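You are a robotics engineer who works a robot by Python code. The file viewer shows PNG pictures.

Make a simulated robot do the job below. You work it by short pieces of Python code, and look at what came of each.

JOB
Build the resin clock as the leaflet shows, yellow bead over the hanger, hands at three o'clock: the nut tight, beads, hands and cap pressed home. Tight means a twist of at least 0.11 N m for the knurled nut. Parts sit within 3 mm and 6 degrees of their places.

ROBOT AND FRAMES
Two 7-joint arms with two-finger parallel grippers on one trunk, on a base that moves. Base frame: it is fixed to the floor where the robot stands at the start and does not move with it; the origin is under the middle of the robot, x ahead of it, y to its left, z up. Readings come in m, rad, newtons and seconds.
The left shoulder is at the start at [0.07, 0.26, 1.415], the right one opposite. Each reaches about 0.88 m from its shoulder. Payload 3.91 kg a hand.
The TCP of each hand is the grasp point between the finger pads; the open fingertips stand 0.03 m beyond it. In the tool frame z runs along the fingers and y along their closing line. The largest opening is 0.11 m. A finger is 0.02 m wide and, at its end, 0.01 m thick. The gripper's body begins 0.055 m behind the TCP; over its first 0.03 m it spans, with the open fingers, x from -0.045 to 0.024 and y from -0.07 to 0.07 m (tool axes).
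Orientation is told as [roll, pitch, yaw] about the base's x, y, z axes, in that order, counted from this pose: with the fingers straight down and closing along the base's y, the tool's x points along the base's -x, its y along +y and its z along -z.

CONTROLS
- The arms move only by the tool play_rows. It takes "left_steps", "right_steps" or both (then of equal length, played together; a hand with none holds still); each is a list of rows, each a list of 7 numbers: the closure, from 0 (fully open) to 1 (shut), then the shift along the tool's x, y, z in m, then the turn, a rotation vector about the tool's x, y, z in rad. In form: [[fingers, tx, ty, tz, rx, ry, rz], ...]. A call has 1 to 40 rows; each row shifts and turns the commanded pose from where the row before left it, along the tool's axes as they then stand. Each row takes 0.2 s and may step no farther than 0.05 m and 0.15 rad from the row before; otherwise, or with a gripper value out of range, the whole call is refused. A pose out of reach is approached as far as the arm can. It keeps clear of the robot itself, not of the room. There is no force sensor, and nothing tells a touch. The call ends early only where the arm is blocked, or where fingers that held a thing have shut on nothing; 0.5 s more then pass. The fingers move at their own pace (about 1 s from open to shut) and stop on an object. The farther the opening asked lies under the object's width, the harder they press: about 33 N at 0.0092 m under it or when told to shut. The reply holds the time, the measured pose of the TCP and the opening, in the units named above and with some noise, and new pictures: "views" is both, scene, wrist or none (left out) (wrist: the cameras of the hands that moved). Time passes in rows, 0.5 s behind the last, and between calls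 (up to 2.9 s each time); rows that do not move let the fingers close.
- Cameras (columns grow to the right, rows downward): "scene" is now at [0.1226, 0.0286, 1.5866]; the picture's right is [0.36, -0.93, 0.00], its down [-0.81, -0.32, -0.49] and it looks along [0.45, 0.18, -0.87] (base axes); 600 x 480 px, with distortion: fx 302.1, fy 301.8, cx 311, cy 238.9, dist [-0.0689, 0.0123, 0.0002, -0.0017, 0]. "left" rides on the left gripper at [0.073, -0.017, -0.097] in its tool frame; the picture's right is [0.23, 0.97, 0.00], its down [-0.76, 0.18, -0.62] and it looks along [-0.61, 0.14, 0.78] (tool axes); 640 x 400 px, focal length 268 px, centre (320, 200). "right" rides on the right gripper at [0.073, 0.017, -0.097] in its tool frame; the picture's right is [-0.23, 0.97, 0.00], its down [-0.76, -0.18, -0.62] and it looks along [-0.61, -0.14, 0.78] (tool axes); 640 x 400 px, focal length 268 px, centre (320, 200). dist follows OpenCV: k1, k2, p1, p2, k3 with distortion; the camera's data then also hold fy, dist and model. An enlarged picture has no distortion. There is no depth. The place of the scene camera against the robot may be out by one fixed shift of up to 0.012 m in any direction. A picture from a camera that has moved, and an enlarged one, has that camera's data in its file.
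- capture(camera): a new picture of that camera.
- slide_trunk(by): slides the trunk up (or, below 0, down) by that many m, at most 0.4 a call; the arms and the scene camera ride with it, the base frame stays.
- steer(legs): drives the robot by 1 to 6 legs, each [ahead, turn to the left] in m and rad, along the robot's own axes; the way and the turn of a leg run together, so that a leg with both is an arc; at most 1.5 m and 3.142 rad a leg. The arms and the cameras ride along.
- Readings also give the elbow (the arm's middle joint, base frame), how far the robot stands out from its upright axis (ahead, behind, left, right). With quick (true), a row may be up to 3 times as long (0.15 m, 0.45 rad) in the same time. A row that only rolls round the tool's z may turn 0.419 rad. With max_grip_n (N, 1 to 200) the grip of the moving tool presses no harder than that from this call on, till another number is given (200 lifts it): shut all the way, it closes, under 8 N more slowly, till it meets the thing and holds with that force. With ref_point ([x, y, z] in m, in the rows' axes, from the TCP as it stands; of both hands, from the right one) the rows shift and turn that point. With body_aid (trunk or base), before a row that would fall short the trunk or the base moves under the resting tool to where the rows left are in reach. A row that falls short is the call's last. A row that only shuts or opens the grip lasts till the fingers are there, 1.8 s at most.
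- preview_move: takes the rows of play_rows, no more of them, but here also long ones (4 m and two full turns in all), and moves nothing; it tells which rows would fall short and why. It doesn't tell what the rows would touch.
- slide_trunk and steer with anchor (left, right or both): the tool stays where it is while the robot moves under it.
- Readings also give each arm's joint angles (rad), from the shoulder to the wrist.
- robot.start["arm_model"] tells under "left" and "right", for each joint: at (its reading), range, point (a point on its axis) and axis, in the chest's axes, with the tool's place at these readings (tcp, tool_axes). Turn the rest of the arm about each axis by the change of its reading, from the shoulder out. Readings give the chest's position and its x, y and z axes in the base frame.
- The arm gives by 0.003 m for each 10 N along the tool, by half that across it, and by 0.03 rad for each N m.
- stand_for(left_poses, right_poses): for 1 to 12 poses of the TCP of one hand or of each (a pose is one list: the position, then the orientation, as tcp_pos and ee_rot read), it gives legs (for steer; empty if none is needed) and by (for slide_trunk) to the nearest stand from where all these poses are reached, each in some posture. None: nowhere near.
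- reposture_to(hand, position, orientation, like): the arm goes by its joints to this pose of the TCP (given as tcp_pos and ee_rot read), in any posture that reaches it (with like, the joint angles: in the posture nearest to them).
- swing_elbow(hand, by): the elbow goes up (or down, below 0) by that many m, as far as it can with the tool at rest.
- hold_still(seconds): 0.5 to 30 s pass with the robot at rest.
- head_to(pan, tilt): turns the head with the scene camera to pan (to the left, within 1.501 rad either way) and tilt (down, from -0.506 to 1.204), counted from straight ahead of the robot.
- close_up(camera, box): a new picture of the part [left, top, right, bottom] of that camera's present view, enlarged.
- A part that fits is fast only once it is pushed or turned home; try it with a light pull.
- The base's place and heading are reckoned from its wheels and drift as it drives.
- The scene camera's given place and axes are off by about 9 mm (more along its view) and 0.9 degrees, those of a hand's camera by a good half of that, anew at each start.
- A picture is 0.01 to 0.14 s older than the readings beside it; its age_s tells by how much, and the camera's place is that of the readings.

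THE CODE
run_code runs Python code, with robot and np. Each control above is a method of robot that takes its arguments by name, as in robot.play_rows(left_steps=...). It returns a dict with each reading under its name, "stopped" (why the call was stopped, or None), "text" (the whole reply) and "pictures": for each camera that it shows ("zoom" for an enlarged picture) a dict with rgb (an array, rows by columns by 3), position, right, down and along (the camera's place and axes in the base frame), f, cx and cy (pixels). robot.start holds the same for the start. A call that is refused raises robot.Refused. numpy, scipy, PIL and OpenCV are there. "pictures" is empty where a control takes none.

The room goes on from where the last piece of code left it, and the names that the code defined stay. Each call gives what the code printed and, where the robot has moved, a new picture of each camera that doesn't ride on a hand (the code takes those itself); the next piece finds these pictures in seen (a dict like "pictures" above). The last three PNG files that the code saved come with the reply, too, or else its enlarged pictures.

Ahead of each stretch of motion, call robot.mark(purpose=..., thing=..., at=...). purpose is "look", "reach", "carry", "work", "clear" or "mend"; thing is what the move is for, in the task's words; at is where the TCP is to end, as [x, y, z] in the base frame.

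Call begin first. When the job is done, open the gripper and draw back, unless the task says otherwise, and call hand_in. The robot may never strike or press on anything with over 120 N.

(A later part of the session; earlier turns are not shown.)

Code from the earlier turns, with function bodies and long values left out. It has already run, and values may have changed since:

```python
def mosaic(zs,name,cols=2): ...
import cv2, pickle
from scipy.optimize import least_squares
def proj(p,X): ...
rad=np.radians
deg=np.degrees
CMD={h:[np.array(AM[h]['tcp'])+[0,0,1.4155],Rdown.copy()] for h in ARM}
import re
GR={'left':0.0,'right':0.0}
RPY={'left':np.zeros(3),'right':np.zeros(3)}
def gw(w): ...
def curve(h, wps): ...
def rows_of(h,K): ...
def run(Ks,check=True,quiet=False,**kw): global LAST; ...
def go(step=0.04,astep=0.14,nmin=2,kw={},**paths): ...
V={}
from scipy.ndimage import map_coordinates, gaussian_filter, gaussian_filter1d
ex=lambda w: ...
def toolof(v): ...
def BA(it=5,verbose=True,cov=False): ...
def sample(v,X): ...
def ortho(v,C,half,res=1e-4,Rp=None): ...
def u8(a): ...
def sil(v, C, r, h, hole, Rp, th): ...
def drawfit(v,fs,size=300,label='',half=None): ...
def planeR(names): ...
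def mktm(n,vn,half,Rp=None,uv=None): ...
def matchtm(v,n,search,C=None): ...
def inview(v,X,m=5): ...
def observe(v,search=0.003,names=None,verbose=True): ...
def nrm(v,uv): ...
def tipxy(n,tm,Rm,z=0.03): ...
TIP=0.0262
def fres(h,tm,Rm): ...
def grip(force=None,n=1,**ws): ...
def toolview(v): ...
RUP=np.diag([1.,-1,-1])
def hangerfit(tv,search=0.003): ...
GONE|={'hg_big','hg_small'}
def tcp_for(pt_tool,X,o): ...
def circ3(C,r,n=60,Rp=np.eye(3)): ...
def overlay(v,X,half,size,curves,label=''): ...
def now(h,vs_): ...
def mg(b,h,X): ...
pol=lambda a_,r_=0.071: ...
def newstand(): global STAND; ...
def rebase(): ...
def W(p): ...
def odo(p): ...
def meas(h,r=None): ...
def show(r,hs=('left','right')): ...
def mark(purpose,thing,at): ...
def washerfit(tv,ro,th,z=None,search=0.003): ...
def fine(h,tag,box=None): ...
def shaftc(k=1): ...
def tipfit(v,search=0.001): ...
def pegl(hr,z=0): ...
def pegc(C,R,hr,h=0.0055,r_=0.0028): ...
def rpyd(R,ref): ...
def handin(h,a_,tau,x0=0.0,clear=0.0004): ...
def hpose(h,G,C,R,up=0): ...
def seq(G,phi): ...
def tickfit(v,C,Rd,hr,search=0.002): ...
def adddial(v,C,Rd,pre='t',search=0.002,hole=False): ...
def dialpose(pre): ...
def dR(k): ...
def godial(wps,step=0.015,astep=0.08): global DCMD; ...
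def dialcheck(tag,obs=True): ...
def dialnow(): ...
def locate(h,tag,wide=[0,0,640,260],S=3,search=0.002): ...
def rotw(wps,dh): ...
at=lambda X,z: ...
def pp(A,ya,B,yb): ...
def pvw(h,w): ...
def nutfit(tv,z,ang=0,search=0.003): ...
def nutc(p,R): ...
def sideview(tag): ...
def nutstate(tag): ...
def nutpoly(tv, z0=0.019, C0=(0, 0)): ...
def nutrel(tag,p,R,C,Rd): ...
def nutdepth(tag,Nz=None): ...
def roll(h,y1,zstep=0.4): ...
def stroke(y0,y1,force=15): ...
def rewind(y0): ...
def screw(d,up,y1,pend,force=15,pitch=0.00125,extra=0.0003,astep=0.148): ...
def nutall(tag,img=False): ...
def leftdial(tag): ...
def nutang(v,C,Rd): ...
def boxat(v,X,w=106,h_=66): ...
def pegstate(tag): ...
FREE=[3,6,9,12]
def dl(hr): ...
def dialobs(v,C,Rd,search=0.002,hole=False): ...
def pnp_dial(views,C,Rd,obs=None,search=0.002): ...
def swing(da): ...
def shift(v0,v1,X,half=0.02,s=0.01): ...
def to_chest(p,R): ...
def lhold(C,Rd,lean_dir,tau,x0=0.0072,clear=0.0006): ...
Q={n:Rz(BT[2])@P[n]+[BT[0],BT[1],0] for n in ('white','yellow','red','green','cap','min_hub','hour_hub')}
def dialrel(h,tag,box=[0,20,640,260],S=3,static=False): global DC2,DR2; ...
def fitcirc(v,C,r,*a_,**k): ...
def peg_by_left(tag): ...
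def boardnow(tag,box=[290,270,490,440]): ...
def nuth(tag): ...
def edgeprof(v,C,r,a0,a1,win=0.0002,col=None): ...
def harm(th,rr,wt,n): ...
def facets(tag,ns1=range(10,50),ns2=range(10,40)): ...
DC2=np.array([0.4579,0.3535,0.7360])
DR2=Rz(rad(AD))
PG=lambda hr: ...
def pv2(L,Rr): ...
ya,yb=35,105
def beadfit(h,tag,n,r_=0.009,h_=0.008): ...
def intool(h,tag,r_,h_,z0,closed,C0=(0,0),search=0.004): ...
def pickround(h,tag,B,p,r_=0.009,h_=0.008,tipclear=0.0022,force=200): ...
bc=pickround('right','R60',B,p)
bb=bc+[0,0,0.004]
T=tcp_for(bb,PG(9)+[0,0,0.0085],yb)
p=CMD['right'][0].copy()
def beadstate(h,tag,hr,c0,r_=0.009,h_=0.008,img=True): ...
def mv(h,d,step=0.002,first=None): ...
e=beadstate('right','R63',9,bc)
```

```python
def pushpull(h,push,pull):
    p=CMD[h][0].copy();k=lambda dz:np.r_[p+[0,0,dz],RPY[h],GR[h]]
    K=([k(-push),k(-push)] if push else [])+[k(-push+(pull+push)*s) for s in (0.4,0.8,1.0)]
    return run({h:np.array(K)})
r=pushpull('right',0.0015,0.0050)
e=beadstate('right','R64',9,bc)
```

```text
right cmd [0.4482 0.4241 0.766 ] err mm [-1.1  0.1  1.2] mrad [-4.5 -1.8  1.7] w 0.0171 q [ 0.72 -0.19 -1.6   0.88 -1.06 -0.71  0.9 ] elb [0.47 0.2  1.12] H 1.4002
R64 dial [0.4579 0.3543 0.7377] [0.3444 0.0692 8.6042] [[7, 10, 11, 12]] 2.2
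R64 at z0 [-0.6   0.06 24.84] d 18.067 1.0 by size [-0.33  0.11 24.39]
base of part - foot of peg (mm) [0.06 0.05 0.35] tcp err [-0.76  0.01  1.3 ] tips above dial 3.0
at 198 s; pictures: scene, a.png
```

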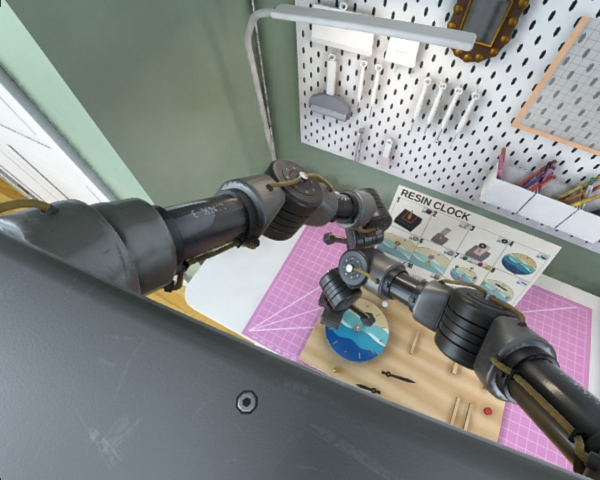

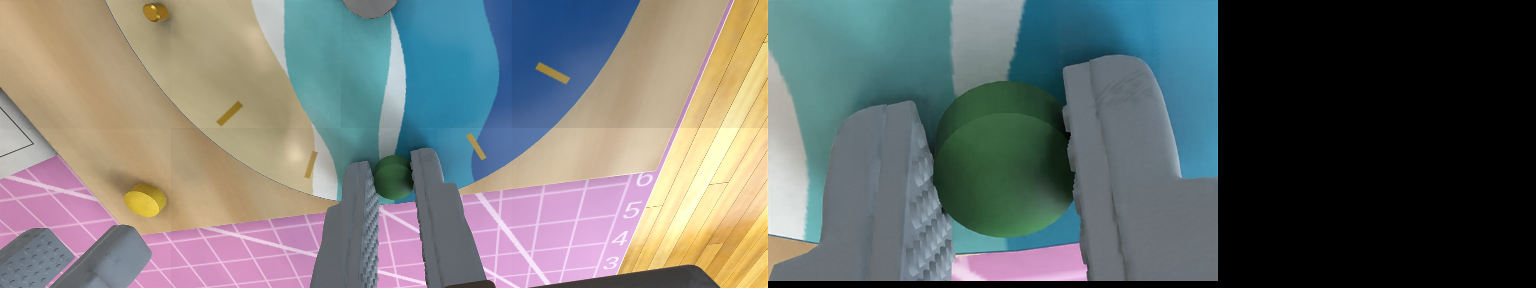

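```python
def setdown(h,dz,w=0.028):
    p=CMD[h][0].copy();k=lambda z,g:np.r_[p+[0,0,z],RPY[h],g]
    return run({h:np.array([k(-dz/2,1.0),k(-dz,1.0),k(-dz,1.0),k(-dz,gw(w))])})
r=setdown('right',0.0034)
def beadcheck(h,tag,hr,r_=0.009,h_=0.008):
    p,R,C,Rd=dialrel(h,tag);v=fine(h,tag,[258,130,364,196] if h=='left' else [272,130,378,196]);X=C+Rd@pegl(hr,h_/2)
    f=fitcirc(v,X,r_,h_,False,0.002,Rd);c=v['position']+(f['C']-v['position'])*r_/f['r'];print('bead vs place',np.round(1000*Rd.T@(c-X),2),np.round(1000*Rd.T@(f['C']-X),2));mosaic([drawfit(v,f,300)],'b.png',1)
beadcheck('right','R65',9)
mark('reach','red bead',at(Q['red'],0.737))
p=CMD['right'][0].copy()
r=go(right=[(p+[0,0,0.02],None,None),(at(DC2,0.797),95,0.03),(np.array([0.48,0.08,0.787]),62,None),(at(Q['red'],0.757),55,0.03)],step=0.045)
B,p,R=beadfit('right','R66','red')
```

```text
right cmd [0.4482 0.4241 0.7626] err mm [-0.7  0.   1. ] mrad [-1.3  2.2  0.2] w 0.0281 q [ 0.71 -0.19 -1.6   0.86 -1.04 -0.7   0.88] elb [0.47 0.19 1.12] H 1.4003
R65 dial [0.4578 0.3544 0.7365] [-0.0802 -0.0474  8.6034] [[7, 8, 10, 11, 12]] 0.9
bead vs place [-0.06  0.01  0.18] [-0.06  0.12 -0.  ]
right cmd [ 0.4906 -0.0355  0.757 ] err mm [-1.   1.   0.3] mrad [ 3.1  1.4 -2.7] w 0.0308 q [ 0.35  0.95 -1.31  1.61 -0.7  -0.61  1.17] elb [ 0.42 -0.22  1.17] H 1.4005
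red [ 0.4902 -0.0352  0.7126] 18.06 1.0 vs map [-0.3171  0.3172  0.    ] tcp err [-0.7965  1.043   0.6142]
at 203 s; pictures: scene, b.png, a.png
```

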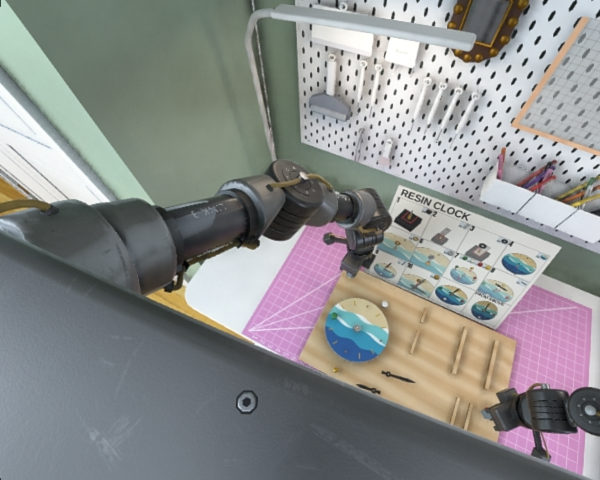

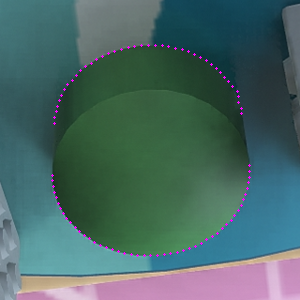

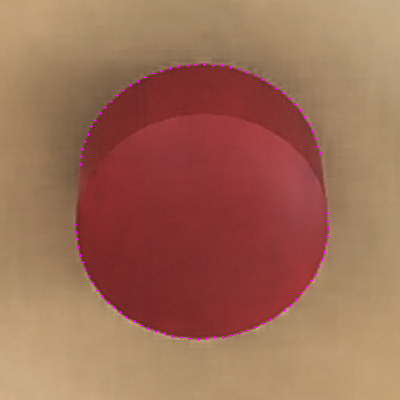

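```python
bc=pickround('right','R67',B,p)
GONE.add('red');bb=bc+[0,0,0.004];yb=85
T=tcp_for(bb,PG(3)+[0,0,0.0080],yb);p=CMD['right'][0].copy()
mark('carry','red bead',at(T,0.7647))
r=go(right=[(p+[0,0,0.02],None,None),(np.array([0.483,0.08,0.783]),65,None),(T+[0,-0.003,0.012],yb,None),(T,yb,None)],step=0.045)
FREE.remove(3)
e=beadstate('right','R68',3,bc)
```

```text
right cmd [ 0.491  -0.0362  0.7363] err mm [-2.6  0.3  1.9] mrad [ 2.4  0.9 -2.5] w 0.0308 q [ 0.34  0.92 -1.32  1.54 -0.65 -0.58  1.12] elb [ 0.42 -0.22  1.17] H 1.4005
R67o at z0 [-1.69 -0.95 25.73] d 18.054 1.0 by size [-1.46 -0.91 25.36]
right cmd [ 0.491  -0.0362  0.7363] err mm [-3.4 -0.   1.5] mrad [ 2.7  2.  -2.1] w 0.0166 q [ 0.34  0.92 -1.32  1.54 -0.65 -0.58  1.12] elb [ 0.42 -0.22  1.17] H 1.4005
R67 at z0 [-2.08  0.04 25.36] d 18.097 1.0 by size [-1.67  0.11 24.71]
right cmd [0.4683 0.2821 0.7734] err mm [-1.6 -0.1  1.4] mrad [-5.1  1.5 -1.9] w 0.0165 q [ 0.62  0.23 -1.44  1.38 -1.18 -0.86  1.28] elb [0.49 0.04 1.1 ] H 1.4004
R68 dial [0.4581 0.3551 0.7365] [0.0347 0.0121 8.6477] [[4, 5, 7, 6]] 1.2
R68 at z0 [-2.06  0.04 25.36] d 18.086 1.0 by size [-1.7   0.1  24.78]
base of part - foot of peg (mm) [-1.74 -0.96  9.21] tcp err [-1.39 -0.06  1.68] tips above dial 12.38
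at 209 s; pictures: scene, a.png
```

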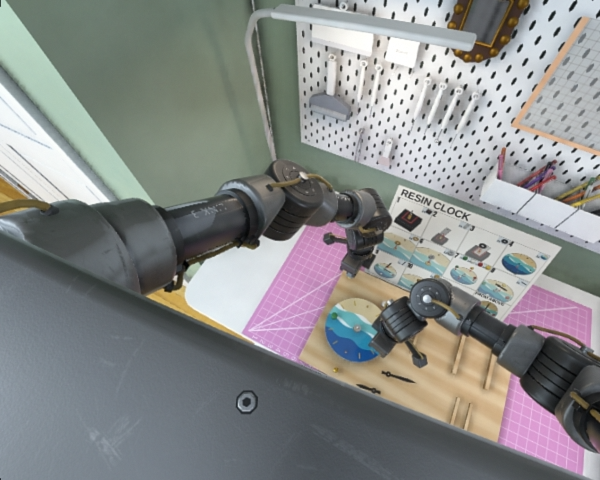

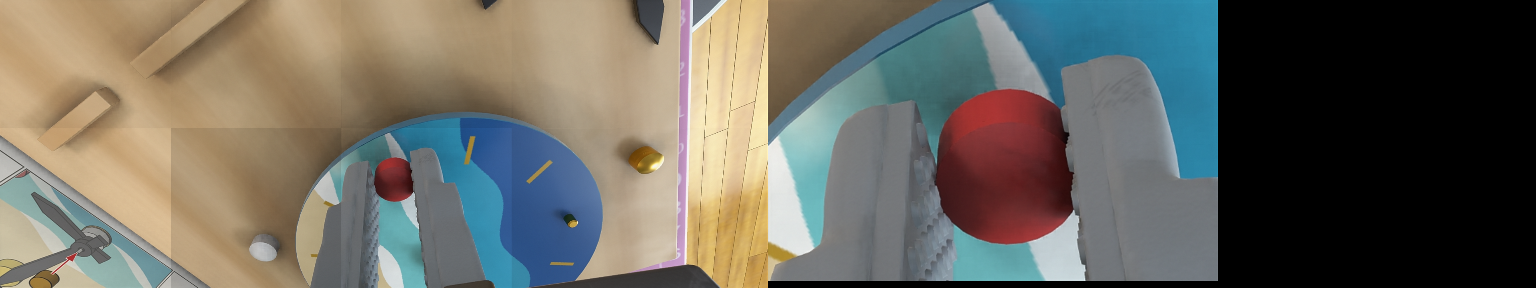

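```python
bc=bc+[0.00015,0,-0.00025]
r=mv('right',[-e[0],-e[1],0.0063-e[2]])
bc0=bc.copy();bc=bc-[0.00015,0,-0.00025]
e=beadstate('right','R69',3,bc)
```

```text
right cmd [0.47   0.283  0.7705] err mm [-1.5 -0.8  1.3] mrad [-6.1  1.8 -3.7] w 0.0165 q [ 0.62  0.22 -1.44  1.36 -1.17 -0.86  1.26] elb [0.49 0.04 1.1 ] H 1.4004
R69 dial [0.4575 0.3545 0.7363] [0.0216 0.0246 8.6373] [[4, 5, 7, 6]] 1.0
R69 at z0 [-2.05  0.04 25.36] d 18.101 1.0 by size [-1.62  0.11 24.68]
base of part - foot of peg (mm) [ 0.49 -0.15  6.3 ] tcp err [-1.44 -0.74  1.51] tips above dial 9.47
at 209 s; pictures: scene, a.png
```

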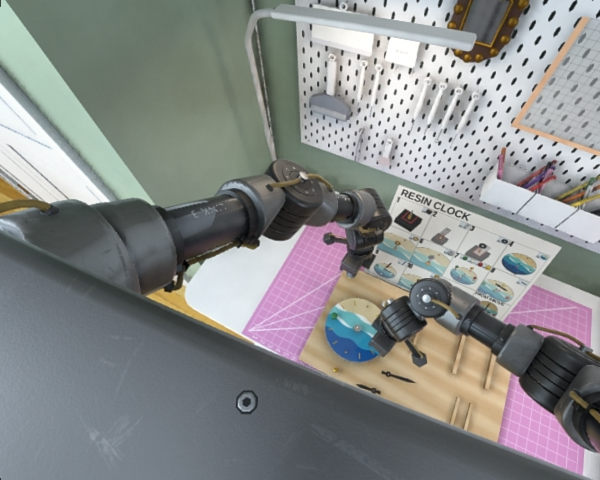

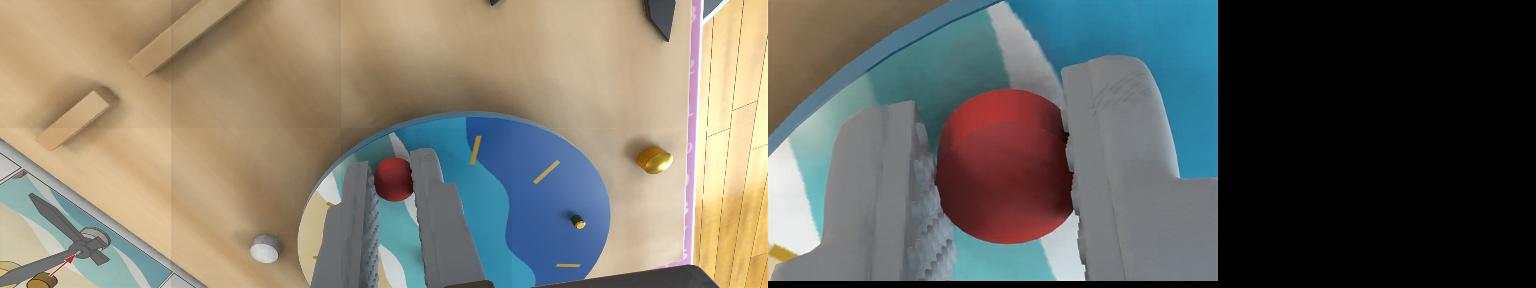

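```python
mark('work','red bead',at(CMD['right'][0],0.765))
r=mv('right',[-e[0],-e[1]+0.00015,-e[2]-0.0035],first=-0.0009)
e=beadstate('right','R70',3,bc)
```

```text
right cmd [0.4695 0.2834 0.7606] err mm [-0.8 -0.4  3.5] mrad [-1.   3.  -1.6] w 0.0165 q [ 0.61  0.22 -1.45  1.34 -1.13 -0.85  1.22] elb [0.49 0.04 1.1 ] H 1.3994
R70 dial [0.458  0.3536 0.7368] [ 0.5106 -0.025   8.6593] [[4, 5, 7, 6]] 3.1
R70 at z0 [-1.67  0.1  25.36] d 17.321 0.53 by size [-4.64 -0.43 30.13]
base of part - foot of peg (mm) [ 0.75  4.41 -5.83] tcp err [-0.85 -0.08  3.8 ] tips above dial 2.11
at 212 s; pictures: scene, a.png
```

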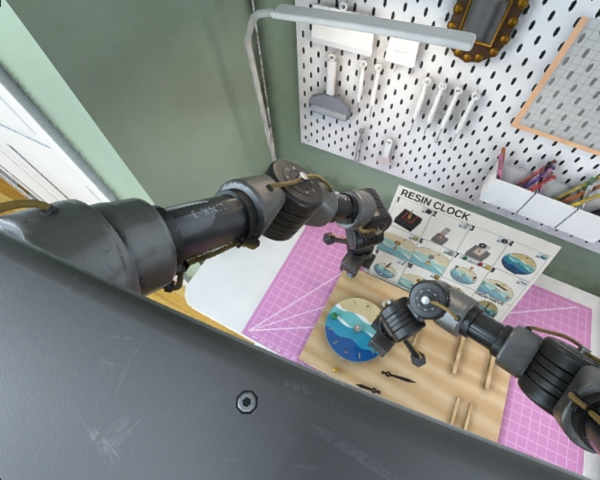

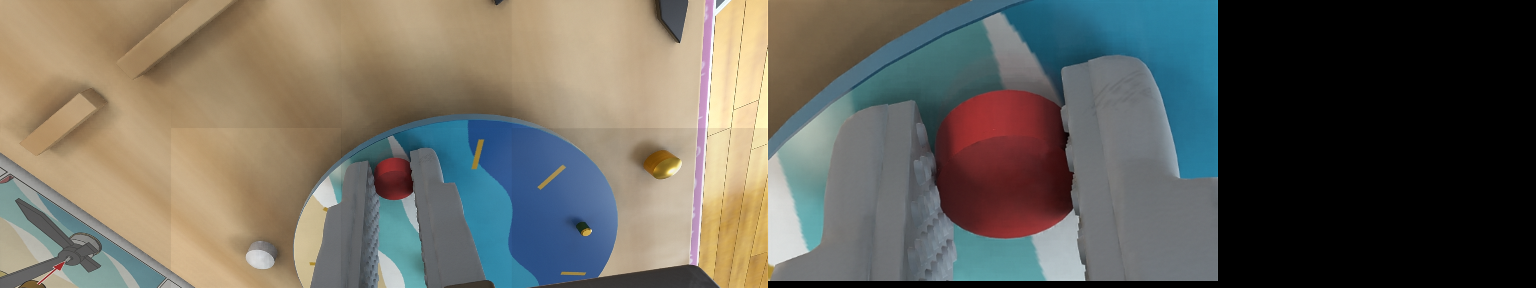

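```python
v=V['R70'];tv=toolview(v)
def cyl_fit(tv,c,tilt,r_=0.009,h_=0.008):
    c=np.array(c,float);x=np.r_[c,rad(tilt),0]
    def pts(x):
        Rp=ex([x[4],x[3],0])@RUP;out=[]
        for z,a0,a1 in ((-h_/2,-45,45),(h_/2,-55,55),(h_/2,125,235)):
            th=rad(np.arange(a0,a1,3.0));nr=np.outer(np.cos(th),Rp[:,0])+np.outer(np.sin(th),Rp[:,1]);out.append((x[:3]+z*Rp[:,2]+r_*nr,nr))
        return np.vstack([o[0] for o in out]),np.vstack([o[1] for o in out])
    for w in (14,8,4,3):
        X,nr=pts(x);u=proj(tv,X);t=np.gradient(u,axis=0);n2=proj(tv,X+1e-4*nr)-u
        tt=proj(tv,X+1e-4*np.cross(nr,(ex([x[4],x[3],0])@RUP)[:,2]))-u;n=np.c_[tt[:,1],-tt[:,0]];n/=np.linalg.norm(n,axis=1)[:,None]
        s=np.arange(-w-3,w+3.1,0.25);U=(u[:,None]+s[None,:,None]*n[:,None]).astype(np.float32);pr=cv2.remap(tv['rgb'].astype(np.float32),U[...,0],U[...,1],cv2.INTER_CUBIC)
        g=np.linalg.norm(gaussian_filter1d(pr,4,axis=1,order=1),axis=2)[:,12:-12];tg=u+s[12:-12][g.argmax(1)][:,None]*n
        sol=least_squares(lambda y:np.r_[np.sum((proj(tv,pts(y)[0])-tg)*n,1),y[4]/0.01,y[1]/0.0003],x,x_scale=[1e-3]*3+[0.05]*2,loss='cauchy',f_scale=0.5);x=sol.x
    return x[:3],deg(x[3:]),np.median(np.abs(sol.fun)),pts(x)[0]
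ims=[]
for tag,c0,t0 in (('R69',bc,0),('R70',[-0.001,0,0.0235],20),('R61',[-0.0005,0,0.0248],0)):
    tv=toolview(V[tag]);c,t,q,X=cyl_fit(tv,c0,t0);p,R=toolof(V[tag+'w']);C,Rd,k,_=pnp_dial([V[tag+'w']],DC2,DR2)
    hr=9 if tag=='R61' else 3;Rp=ex([0,rad(t[0]),0])@RUP
    print(tag,1000*c,t,round(q,2),'base-peg',1000*(p+R@(c-0.004*Rp[:,2])-C-Rd@pegl(hr)))
    pc=[(R.T@(cu-p).T).T for cu in pegc(C,Rd,hr,r_=0.0025)];ims.append(overlay(tv,c,150,450,[X]+pc))
mosaic(ims,'a.png',3)
```

```text
R69 [-1.683   0.0911 24.7729] [ 0.3015 -0.3573] 0.24 base-peg [ 0.3975 -0.525   6.8767]
R70 [-0.8655  0.1455 23.8536] [12.1364 -0.8741] 0.24 base-peg [-0.2121 -0.1622  0.5772]
R61 [-0.4379  0.0788 24.6314] [-0.1706 -0.332 ] 0.24 base-peg [-0.1745 -0.461   8.8462]
at 212 s; pictures: a.png
```

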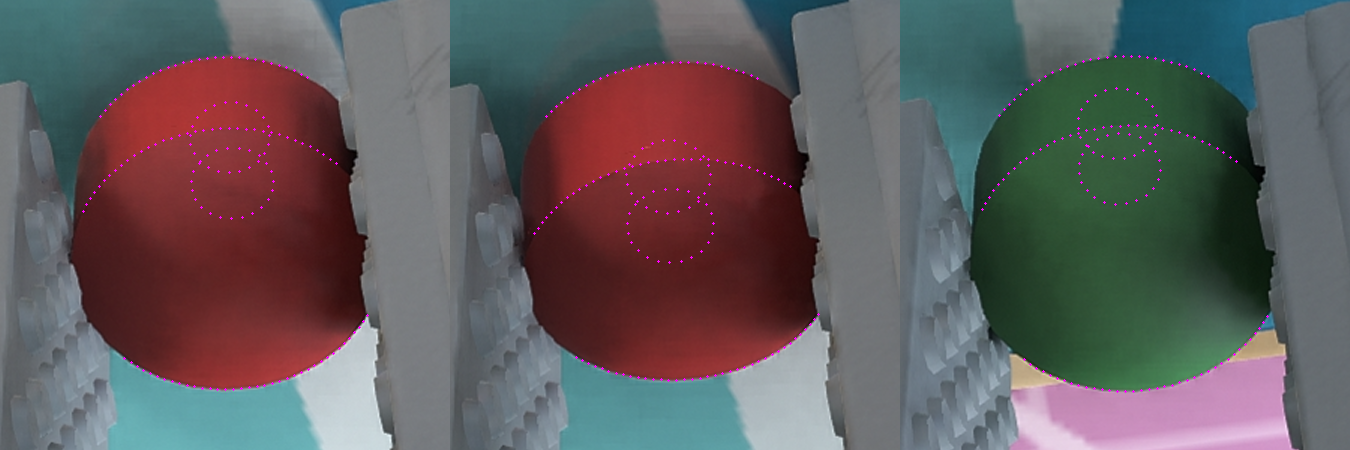

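```python
mark('mend','red bead',CMD['right'][0]+[0,0,0.0025])
r=setdown('right',-0.0026)
def beadpose(h,tag,hr,t0=0,c0=None):
    p,R,C,Rd=dialrel(h,tag);v=fine(h,tag,[258,130,364,196] if h=='left' else [272,130,378,196]);tv=toolview(v)
    c0=R.T@(C+Rd@pegl(hr,0.0043)-p) if c0 is None else c0
    c,t,q,X=min([cyl_fit(tv,c0,t_) for t_ in (0,7,13,-7,-13)],key=lambda o:o[2]);Rp=ex([0,rad(t[0]),0])@RUP;base=C+Rd@pegl(hr)
    e=p+R@(c-0.004*Rp[:,2])-base
    print('in tool',np.round(1000*c,2),'tilt',np.round(t,1),round(q,2),'base-peg',np.round(1000*e,2),'tcp err',np.round(1000*(p-CMD[h][0]),1),'tips',round(1000*((p+R@[0,0,TIP])-base)[2],2))
    mosaic([overlay(tv,c,170,400,[X])],'a.png',1);return e,c,t,R
e,c,t,R=beadpose('right','R71',3)
```

```text
right cmd [0.4695 0.2834 0.7632] err mm [-1.2 -0.4  2.7] mrad [-2.5  2.3 -1.7] w 0.0276 q [ 0.61  0.22 -1.44  1.34 -1.13 -0.85  1.23] elb [0.49 0.04 1.1 ] H 1.4008
R71 dial [0.4575 0.3546 0.7363] [-0.0198  0.0364  8.7663] [[4, 5, 7, 6]] 1.2
in tool [-0.62  0.27 23.97] tilt [ 0.1 -0. ] 0.21 base-peg [-0.05 -0.63  1.64] tcp err [-1.  -0.1  2.7] tips 3.41
at 213 s; pictures: scene, a.png
```

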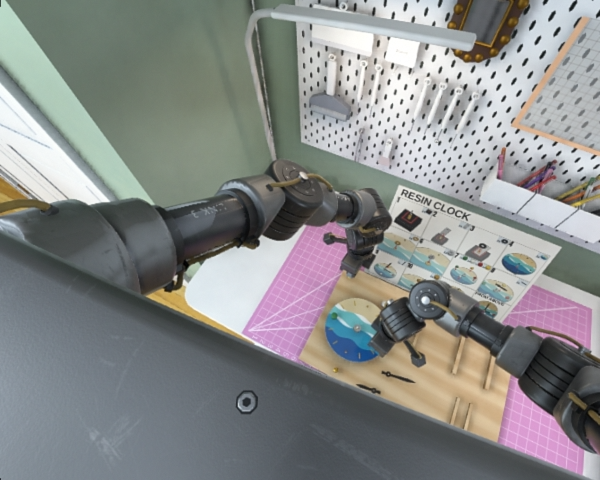

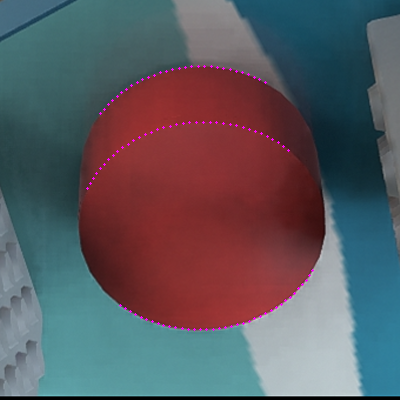

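```python
mark('work','red bead',CMD['right'][0]-[0,0,0.001])
r=grip(200,right=0.0)
r=mv('right',[0,0,-0.0048],step=0.0018)
e,c,t,R=beadpose('right','R72',3)
```

```text
right cmd [0.4695 0.2834 0.7632] err mm [-1.1 -0.2  2.6] mrad [-1.8  2.1 -2.5] w 0.0168 q [ 0.61  0.22 -1.44  1.34 -1.13 -0.85  1.23] elb [0.49 0.04 1.1 ] H 1.4008
right cmd [0.4695 0.2834 0.7584] err mm [-0.   0.1  3.6] mrad [ 0.4  2.3 -2.7] w 0.0168 q [ 0.61  0.22 -1.45  1.34 -1.12 -0.85  1.21] elb [0.49 0.04 1.1 ] H 1.3987
R72 dial [0.459  0.3537 0.7363] [ 0.558  -0.0343  8.6383] [[4, 5, 7, 6]] 2.9
in tool [-0.72  0.05 23.97] tilt [0.  0.2] 0.2 base-peg [-0.23  0.54 -1.08] tcp err [-0.1  0.   4. ] tips 0.69
at 215 s; pictures: scene, a.png
```

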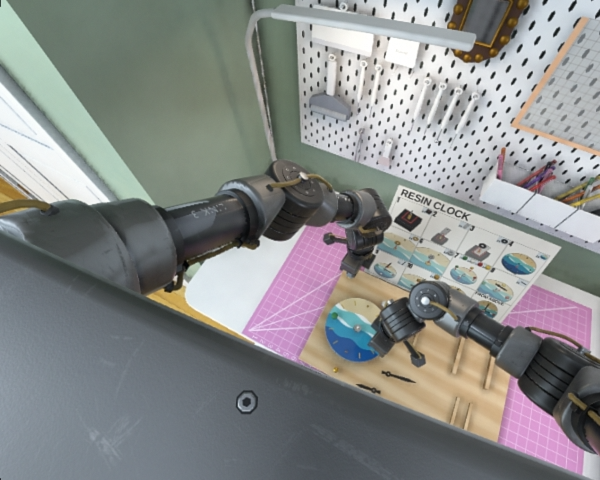

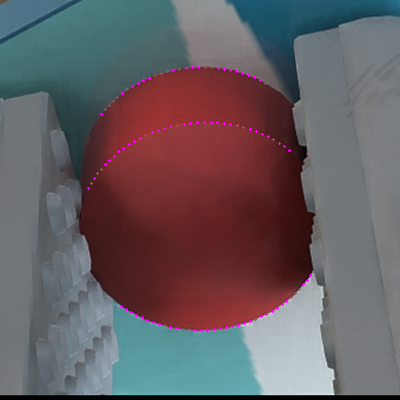

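```python
TILTS=[0.003]
def pnp_dial(views,C,Rd,obs=None,search=0.002):
    obs=obs or [dialobs(v,C,Rd,search) for v in views]
    def res(x):
        R=ex(x[3:])@Rd;r=[x[:3]/0.004,R[:2,2]/TILTS[0],[x[5]/0.05]]
        for v,o in zip(views,obs):
            for hr,uv in o.items(): r.append((proj(v,C+x[:3]+R@dl(hr))-uv)/(0.8 if hr%3==0 else 0.4))
        return np.concatenate(r)
    s=least_squares(res,np.zeros(6),x_scale=0.001,loss='soft_l1');return C+s.x[:3],ex(s.x[3:])@Rd,[list(o) for o in obs],np.abs(np.r_[0,s.fun[6:]]).max()
TILTS[0]=0.02
r=pushpull('right',0.0008,0.0058)
e,c,t,R=beadpose('right','R73',3)
```

```text
right cmd [0.4695 0.2834 0.7642] err mm [-1.  -0.4 -0.7] mrad [-2.8  2.7 -2. ] w 0.0168 q [ 0.61  0.22 -1.44  1.34 -1.13 -0.85  1.23] elb [0.49 0.04 1.09] H 1.3982
R73 dial [0.4577 0.3543 0.7349] [-0.2475  0.2827  8.8006] [[4, 5, 7, 6]] 1.1
in tool [-0.85  0.03 24.16] tilt [-0.2  0.2] 0.22 base-peg [ 0.06 -0.35  0.7 ] tcp err [-0.8 -0.3 -0.2] tips 2.66
at 216 s; pictures: scene, a.png
```

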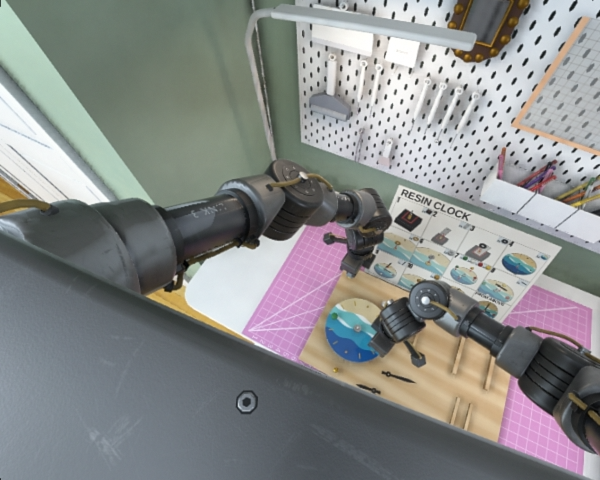

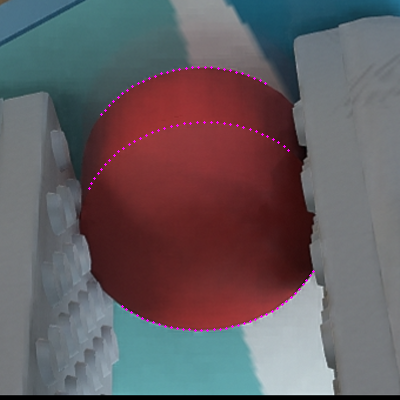

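```python
r=mv('right',[0,0,0.0022],step=0.0015)
e,c,t,R=beadpose('right','R74',3)
```

```text
right cmd [0.4695 0.2834 0.7664] err mm [-1.2 -0.2 -1.2] mrad [-3.1  2.3 -2.5] w 0.0168 q [ 0.61  0.22 -1.44  1.35 -1.14 -0.85  1.23] elb [0.49 0.04 1.1 ] H 1.3984
R74 dial [0.4576 0.3547 0.7352] [-1.4214  0.4046  8.9126] [[4, 5, 7, 6]] 1.2
in tool [-0.82  0.02 24.19] tilt [0.8 0.1] 0.24 base-peg [ 0.07 -0.27  0.58] tcp err [-0.9  0.3 -0.8] tips 2.57
at 217 s; pictures: scene, a.png
```

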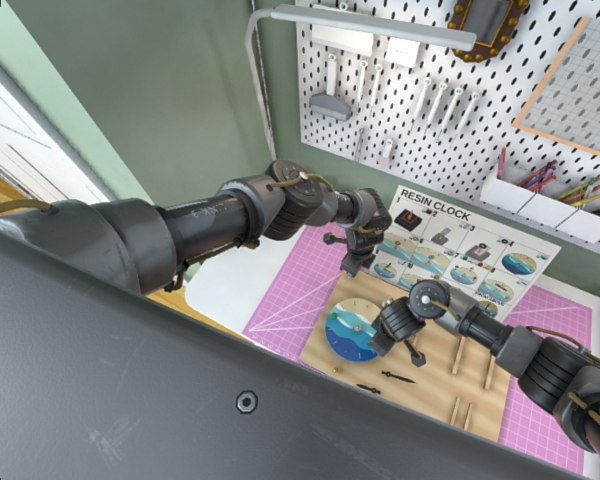

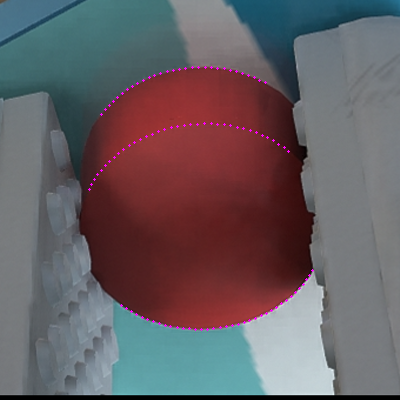

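```python
r=setdown('right',0.0025)
TILTS[0]=0.003
beadcheck('right','R75',3)
p=CMD['right'][0].copy();Wb=Q['white']
for ya in (20,0,150):
    w=[(p+[0,0,0.016],None,None),(np.array([0.53,0.30,0.785]),(85+ya)/2,0.03),(at(Wb,0.775),ya,None),(at(Wb,0.757),ya,0.03)]
    w2=[(at(Wb,0.736),ya,None),(at(Wb,0.785),ya,None),(at(DC2,0.80),(ya+30)/2,None),(at(PG(6),0.79),30,None),(at(PG(6),0.76),30,None)]
    print(ya,pvw('right',w+w2))
```

```text
right cmd [0.4695 0.2834 0.7639] err mm [-0.6  0.2  0.2] mrad [-0.7  1.2 -1. ] w 0.0275 q [ 0.61  0.22 -1.44  1.34 -1.13 -0.85  1.22] elb [0.49 0.04 1.09] H 1.3984
R75 dial [0.4578 0.3541 0.7348] [-0.0169  0.0232  8.894 ] [[4, 5, 7, 6]] 1.3
bead vs place [-0.01 -0.22  0.36] [ 0.08 -0.01 -0.  ]
20 ('ok', None)
0 ('ok', None)
150 ('ok', None)
at 218 s; pictures: scene, b.png
```

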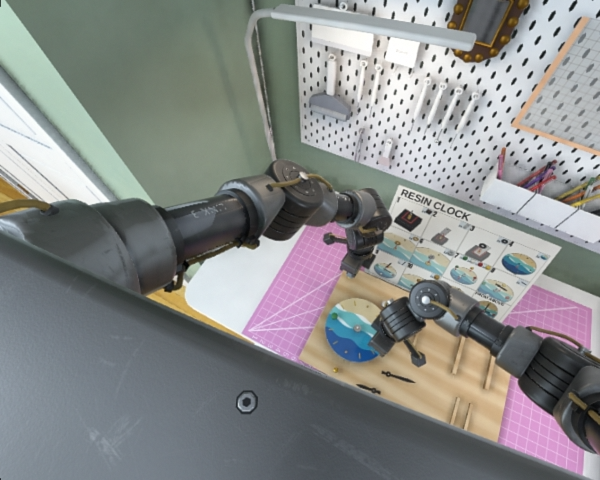

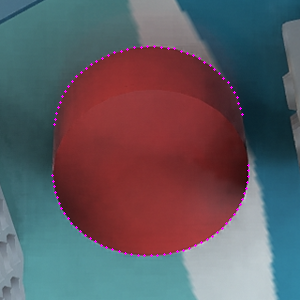

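```python
import inspect
SH=np.array([0.4576,0.3541,0.7596])
Wb=Q['white'];p=CMD['right'][0].copy();ya=0
mark('reach','white bead',at(Wb,0.737))
go(right=[(p+[0,0,0.016],None,None),([0.53,0.30,0.785],(85+ya)/2-5,0.03),(at(Wb,0.775),ya,None),(at(Wb,0.757),ya,0.03)])
B,p,R=beadfit('right','R76','white')
```

```text
right cmd [0.5735 0.3287 0.757 ] err mm [-0.1 -0.7 -0.8] mrad [-4.4  2.6 -1.2] w 0.0309 q [ 0.6   0.04 -1.01  0.86 -0.99 -0.93  2.07] elb [0.48 0.11 1.09] H 1.3978
white [0.5731 0.3287 0.7127] 17.92 0.9 vs map [-0.4127 -0.047   0.    ] tcp err [ 0.1484 -0.5463 -0.4811]
at 223 s; pictures: scene, a.png
```

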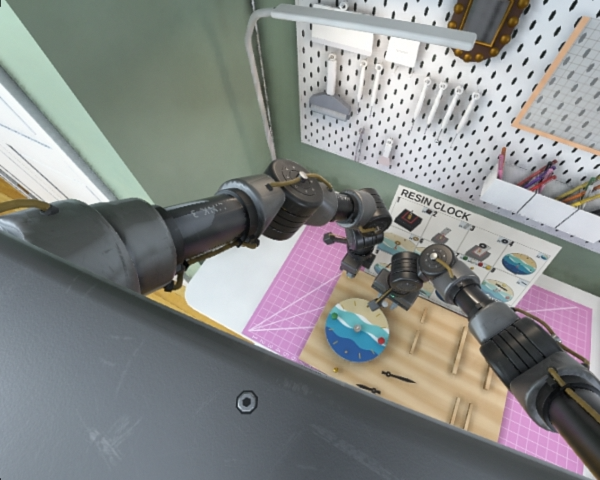

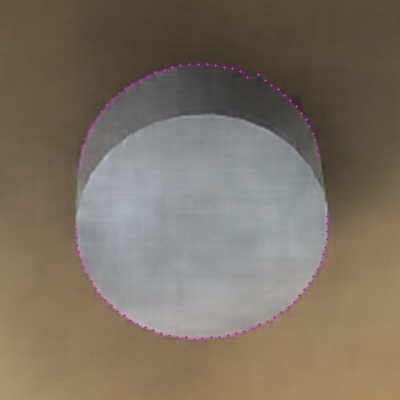

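```python
cW=pickround('right','R77',B,p)
print(cW)
P6=PG(6);print(P6)
T=tcp_for(cW+[0,0,0.004],P6+[0,0,0.009],30)
pp=CMD['right'][0].copy()
wp=[(at(pp,0.77),0,None),(at(pp+[-0.02,0,0],0.795),3,None),(at(DC2+[0,-0.02,0],0.80),18,None),(at(T,0.787),30,None),(T,30,None)]
print(T,pvw('right',wp))
```

```text
right cmd [0.573  0.3292 0.7374] err mm [-0.1  0.9  0. ] mrad [-3.4  2.8 -1. ] w 0.0309 q [ 0.61  0.02 -1.05  0.76 -0.89 -0.87  1.99] elb [0.48 0.12 1.1 ] H 1.3978
R77o at z0 [-0.4  -0.66 24.88] d 17.897 0.96 by size [-0.83 -0.74 25.58]
right cmd [0.573  0.3292 0.7374] err mm [-1.5 -0.  -0.5] mrad [-3.9  3.3 -1.3] w 0.017 q [ 0.6   0.02 -1.05  0.77 -0.89 -0.87  2.  ] elb [0.48 0.11 1.1 ] H 1.3978
R77 at z0 [-1.3   0.11 25.58] d 18.028 0.91 by size [-1.18  0.13 25.4 ]
[-0.0013  0.0001  0.0256]
[0.3876 0.3431 0.736 ]
[0.3865 0.3424 0.7746] ('ok', None)
at 225 s; pictures: scene, a.png
```

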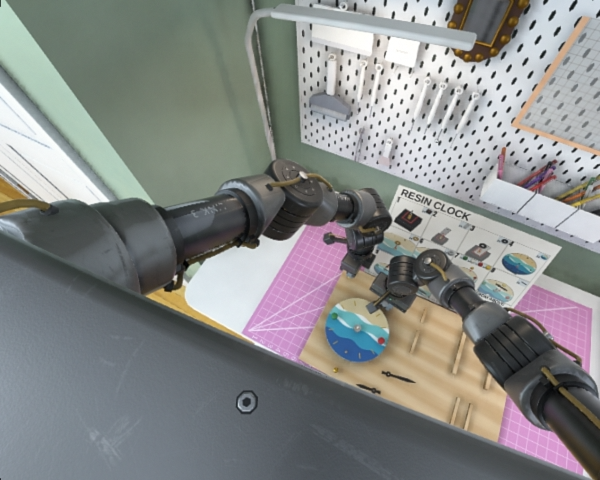

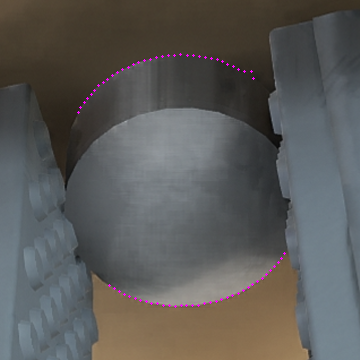

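```python
def pv3(L,Rr):
    cs={'left':curve('left',L),'right':curve('right',Rr)};S=np.linspace(0,1,41)[1:]
    K={'right':np.array([cs['right'](min(1,s*4)) for s in S]),'left':np.array([cs['left'](max(0,(s-0.25)/0.75)) for s in S])}
    t=robot.preview_move(**{h+'_steps':rows_of(h,K[h]) for h in K})['text'];out=[]
    for ln in t.split('\n'):
        m=re.search(r'\(row (\d+): ([^;]*)',ln);out.append('ok' if not m else (ln[:5],m.group(2),np.round(K[ln.split()[0]][int(m.group(1))-1][[0,1,2,5]],3)))
    return out
P12=PG(12);Yb=Q['yellow']
for yr in (0,10,20,30,45):
  for yl in (-85,-120,-140,-160,-171,-40,0,9):
    Rr=[(at(pp,0.79),0,None),(at(P6,0.79),yr,None),(at(P6,0.765),yr,None)]
    L=[(at(Yb,0.785),-85,None),(at(P12,0.785),yl,None),(at(P12,0.76),yl,None)]
    print(yr,yl,pv3(L,Rr))
```

```text
0 -85 ['ok']
0 -120 ['ok']
0 -140 ['ok']
0 -160 ['ok']
0 -171 ['ok']
0 -40 ['ok']
0 0 ['ok']
0 9 ['ok']
10 -85 ['ok']
10 -120 ['ok']
10 -140 ['ok']
10 -160 ['ok']
10 -171 ['ok']
10 -40 ['ok']
10 0 ['ok']
10 9 ['ok']
20 -85 ['ok']
20 -120 ['ok']
20 -140 ['ok']
20 -160 ['ok']
20 -171 ['ok']
20 -40 ['ok']
20 0 ['ok']
20 9 ['ok']
30 -85 ['ok']
30 -120 ['ok']
30 -140 ['ok']
30 -160 ['ok']
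30 -171 ['ok']
30 -40 ['ok']
30 0 ['ok']
30 9 ['ok']
45 -85 ['ok']
45 -120 ['ok']
45 -140 ['ok']
45 -160 ['ok']
45 -171 ['ok']
45 -40 ['ok']
45 0 ['ok']
45 9 ['ok']
at 225 s; pictures: scene
```

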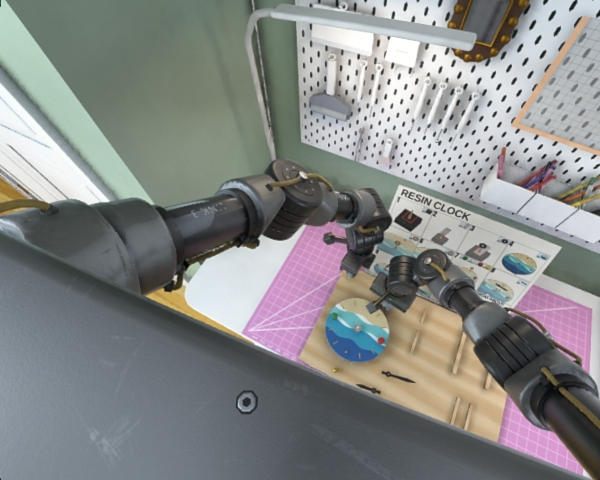

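```python
yr=20
T=tcp_for(cW+[0,0,0.004],P6+[0,0,0.009],yr)
wp=[(at(pp,0.77),0,None),(at(pp+[-0.02,0,0],0.795),3,None),(at(DC2+[0,-0.02,0],0.80),12,None),(at(T,0.787),yr,None),(T,yr,None)]
mark('carry','white bead',T-[0,0,0.009])
go(right=wp)
FREE[:]=[12];GONE.add('white')
e=beadstate('right','R78',6,cW)
for yl in (-85,-120,-140,-160,-171,-40,0,9):
    L=[(at(Yb,0.785),-85,None),(at(P12,0.785),yl,None),(at(P12,0.76),yl,None)]
    print(yl,pvw('left',L))
```

```text
right cmd [0.3864 0.3426 0.7746] err mm [-2.4 -0.1 -0.4] mrad [-3.  -0.8 -2.1] w 0.017 q [ 0.36  0.04 -1.17  1.34 -1.25 -1.2   2.31] elb [0.4  0.09 1.05] H 1.3981
R78 dial [0.4584 0.3542 0.7353] [-0.0083 -0.0114  8.7828] [[4, 5, 7, 8]] 0.2
R78 at z0 [-1.23  0.11 25.58] d 18.058 0.99 by size [-0.99  0.15 25.19]
base of part - foot of peg (mm) [-2.95 -0.5   9.71] tcp err [-2.27 -0.11 -0.01] tips above dial 13.09
-85 ('ok', None)
-120 ('ok', None)
-140 ('ok', None)
-160 ('ok', None)
-171 ('ok', None)
-40 ('ok', None)
0 ('ok', None)
9 ('ok', None)
at 227 s; pictures: scene, a.png
```

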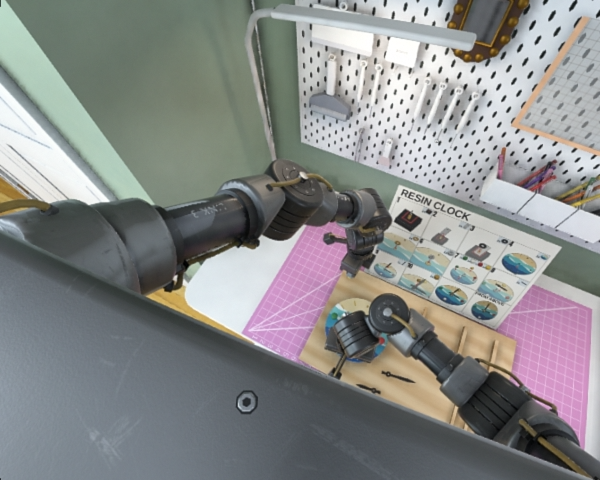

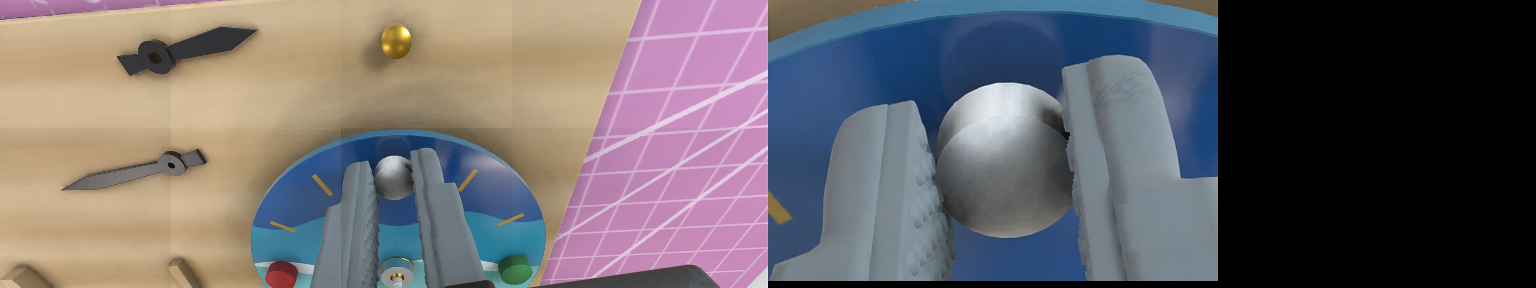

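```python
mv('right',[0.0026,0.00045,-0.0026],step=0.003)
e=beadstate('right','R79',6,cW)
```

```text
right cmd [0.389 0.343 0.772] err mm [-0.8  0.2  0.5] mrad [-3.5 -1.2 -2.5] w 0.017 q [ 0.37  0.04 -1.18  1.33 -1.24 -1.19  2.29] elb [0.4  0.09 1.05] H 1.3981
R79 dial [0.459  0.3538 0.7353] [-0.0268 -0.0051  8.8512] [[4, 5, 7, 8]] 0.1
R79 at z0 [-1.23  0.11 25.58] d 18.057 0.96 by size [-0.99  0.16 25.19]
base of part - foot of peg (mm) [0.8  0.53 8.22] tcp err [-0.53 -0.07  1.1 ] tips above dial 11.6
at 228 s; pictures: scene, a.png
```

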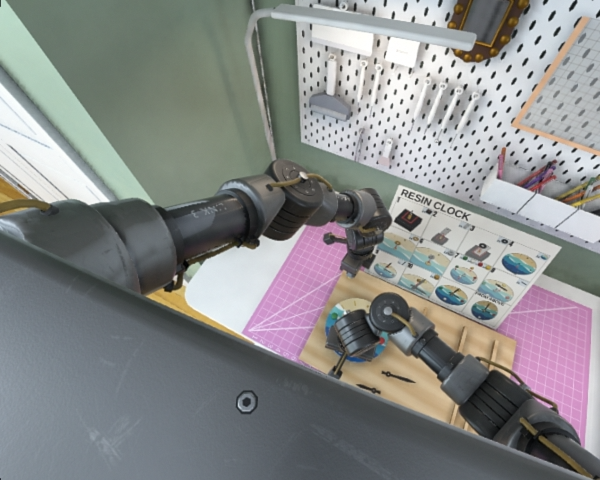

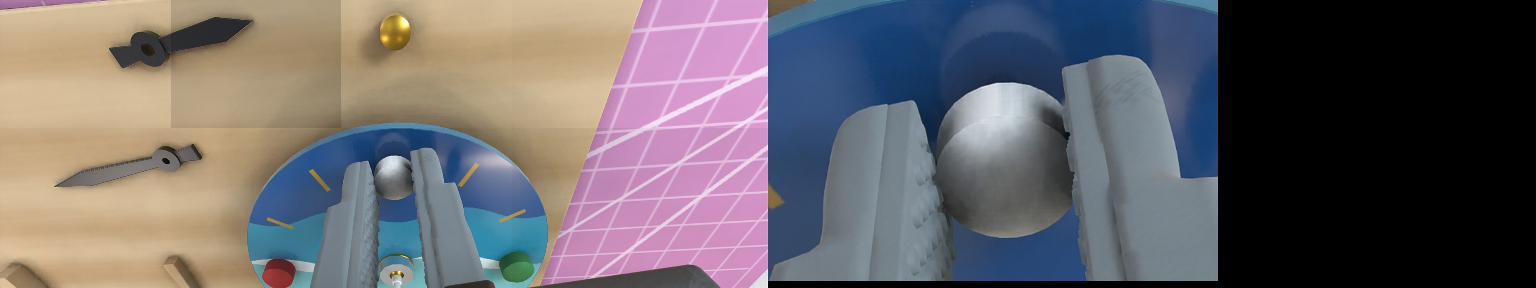

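```python
mv('right',[-0.0007,-0.0005,-0.0021],step=0.003)
e=beadstate('right','R80',6,cW,img=False)
```

```text
right cmd [0.3883 0.3425 0.7699] err mm [-1.4  0.3  1.3] mrad [-3.5 -0.7 -2.2] w 0.017 q [ 0.37  0.05 -1.18  1.33 -1.23 -1.19  2.29] elb [0.4  0.09 1.05] H 1.3981
R80 dial [0.4584 0.3538 0.735 ] [-0.0529  0.0081  8.7983] [[4, 5, 7, 8]] 0.3
R80 at z0 [-1.23  0.11 25.58] d 18.055 0.96 by size [-1.    0.16 25.21]
base of part - foot of peg (mm) [0.08 0.14 7.  ] tcp err [-1.21  0.18  1.7 ] tips above dial 10.38
at 229 s; pictures: scene, a.png
```

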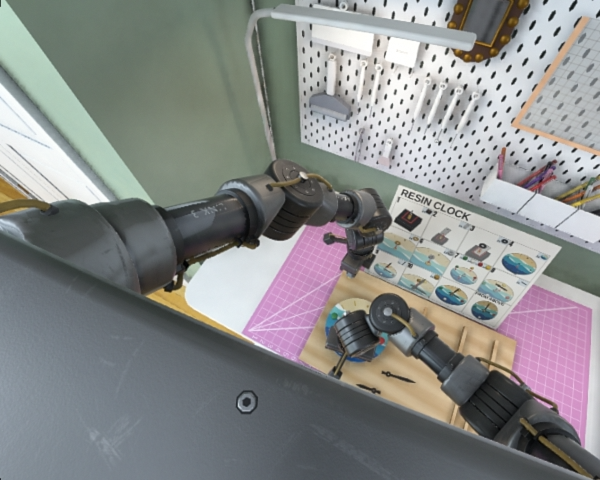

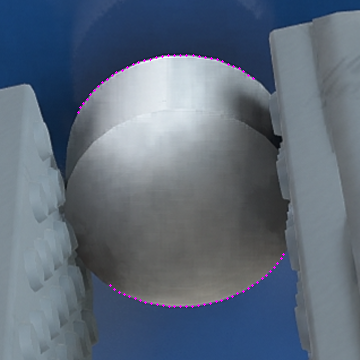

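```python
mark('work','white bead',CMD['right'][0]-[0,0,0.007])
mv('right',[0,0,-0.0042],step=0.002)
e,c,t,R=beadpose('right','R81',6,c0=cW)
```

```text
right cmd [0.3883 0.3425 0.7657] err mm [-1.6 -0.3  0.3] mrad [-4.8  0.3 -3.7] w 0.017 q [ 0.38  0.05 -1.2   1.31 -1.18 -1.18  2.26] elb [0.4  0.08 1.05] H 1.3981
R81 dial [0.4582 0.3532 0.7344] [-0.0641  0.0048  8.7961] [[4, 5, 7, 8]] 0.2
in tool [-1.07  0.13 25.32] tilt [ 0.1 -0.7] 0.17 base-peg [-0.09  0.33  2.33] tcp err [-1.4 -0.2  0.4] tips 5.46
at 229 s; pictures: scene, a.png
```

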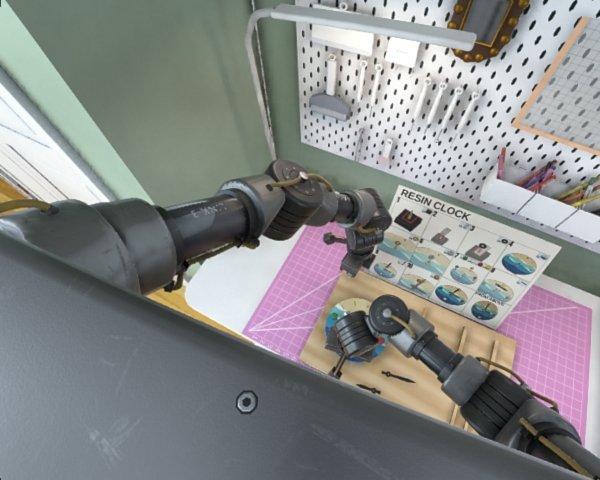

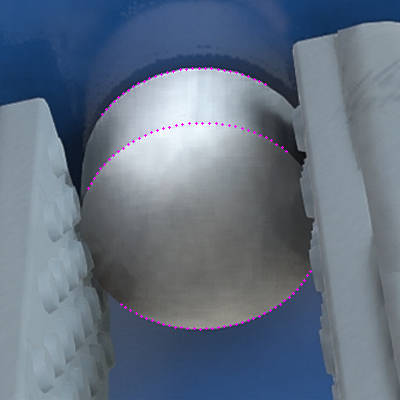

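```python
mv('right',[0.0,-0.0001,-0.0056],step=0.002)
TILTS[0]=0.02
e,c,t,R=beadpose('right','R82',6,c0=cW)
```

```text
right cmd [0.3883 0.3424 0.7601] err mm [-1.2  1.   5.5] mrad [-6.6 -0.6 -0.1] w 0.017 q [ 0.38  0.05 -1.21  1.3  -1.16 -1.17  2.24] elb [0.4  0.09 1.05] H 1.4008
R82 dial [0.4586 0.3545 0.737 ] [-0.1344 -0.8393  8.62  ] [[4, 5, 7, 8]] 0.2
in tool [-1.14  0.12 25.39] tilt [-0.3 -0.7] 0.22 base-peg [-0.23 -0.06  0.31] tcp err [-1.2  1.   5.6] tips 3.51
at 230 s; pictures: scene, a.png
```

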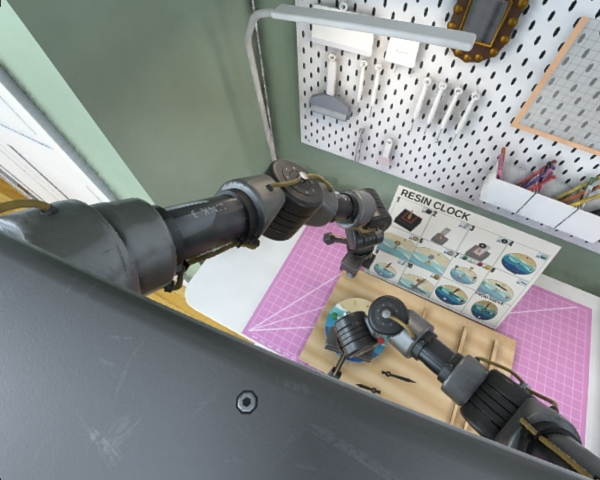

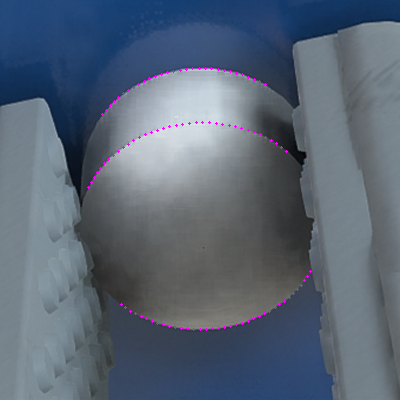

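```python
pushpull('right',0,0.009)
e,c,t,R=beadpose('right','R83',6,c0=cW)
```

```text
right cmd [0.3883 0.3424 0.7691] err mm [-1.6  0.3  0.5] mrad [-4.9  1.9 -1.3] w 0.017 q [ 0.37  0.05 -1.19  1.32 -1.2  -1.18  2.26] elb [0.4  0.08 1.05] H 1.3998
R83 dial [0.4583 0.3537 0.7376] [-0.0147  2.0404  8.5554] [[4, 5, 7, 8]] 0.1
in tool [-1.17  0.11 25.56] tilt [ 1.6 -0.9] 0.24 base-peg [-0.09 -0.03  0.21] tcp err [-1.2  0.4  0.9] tips 3.57
at 231 s; pictures: scene, a.png
```

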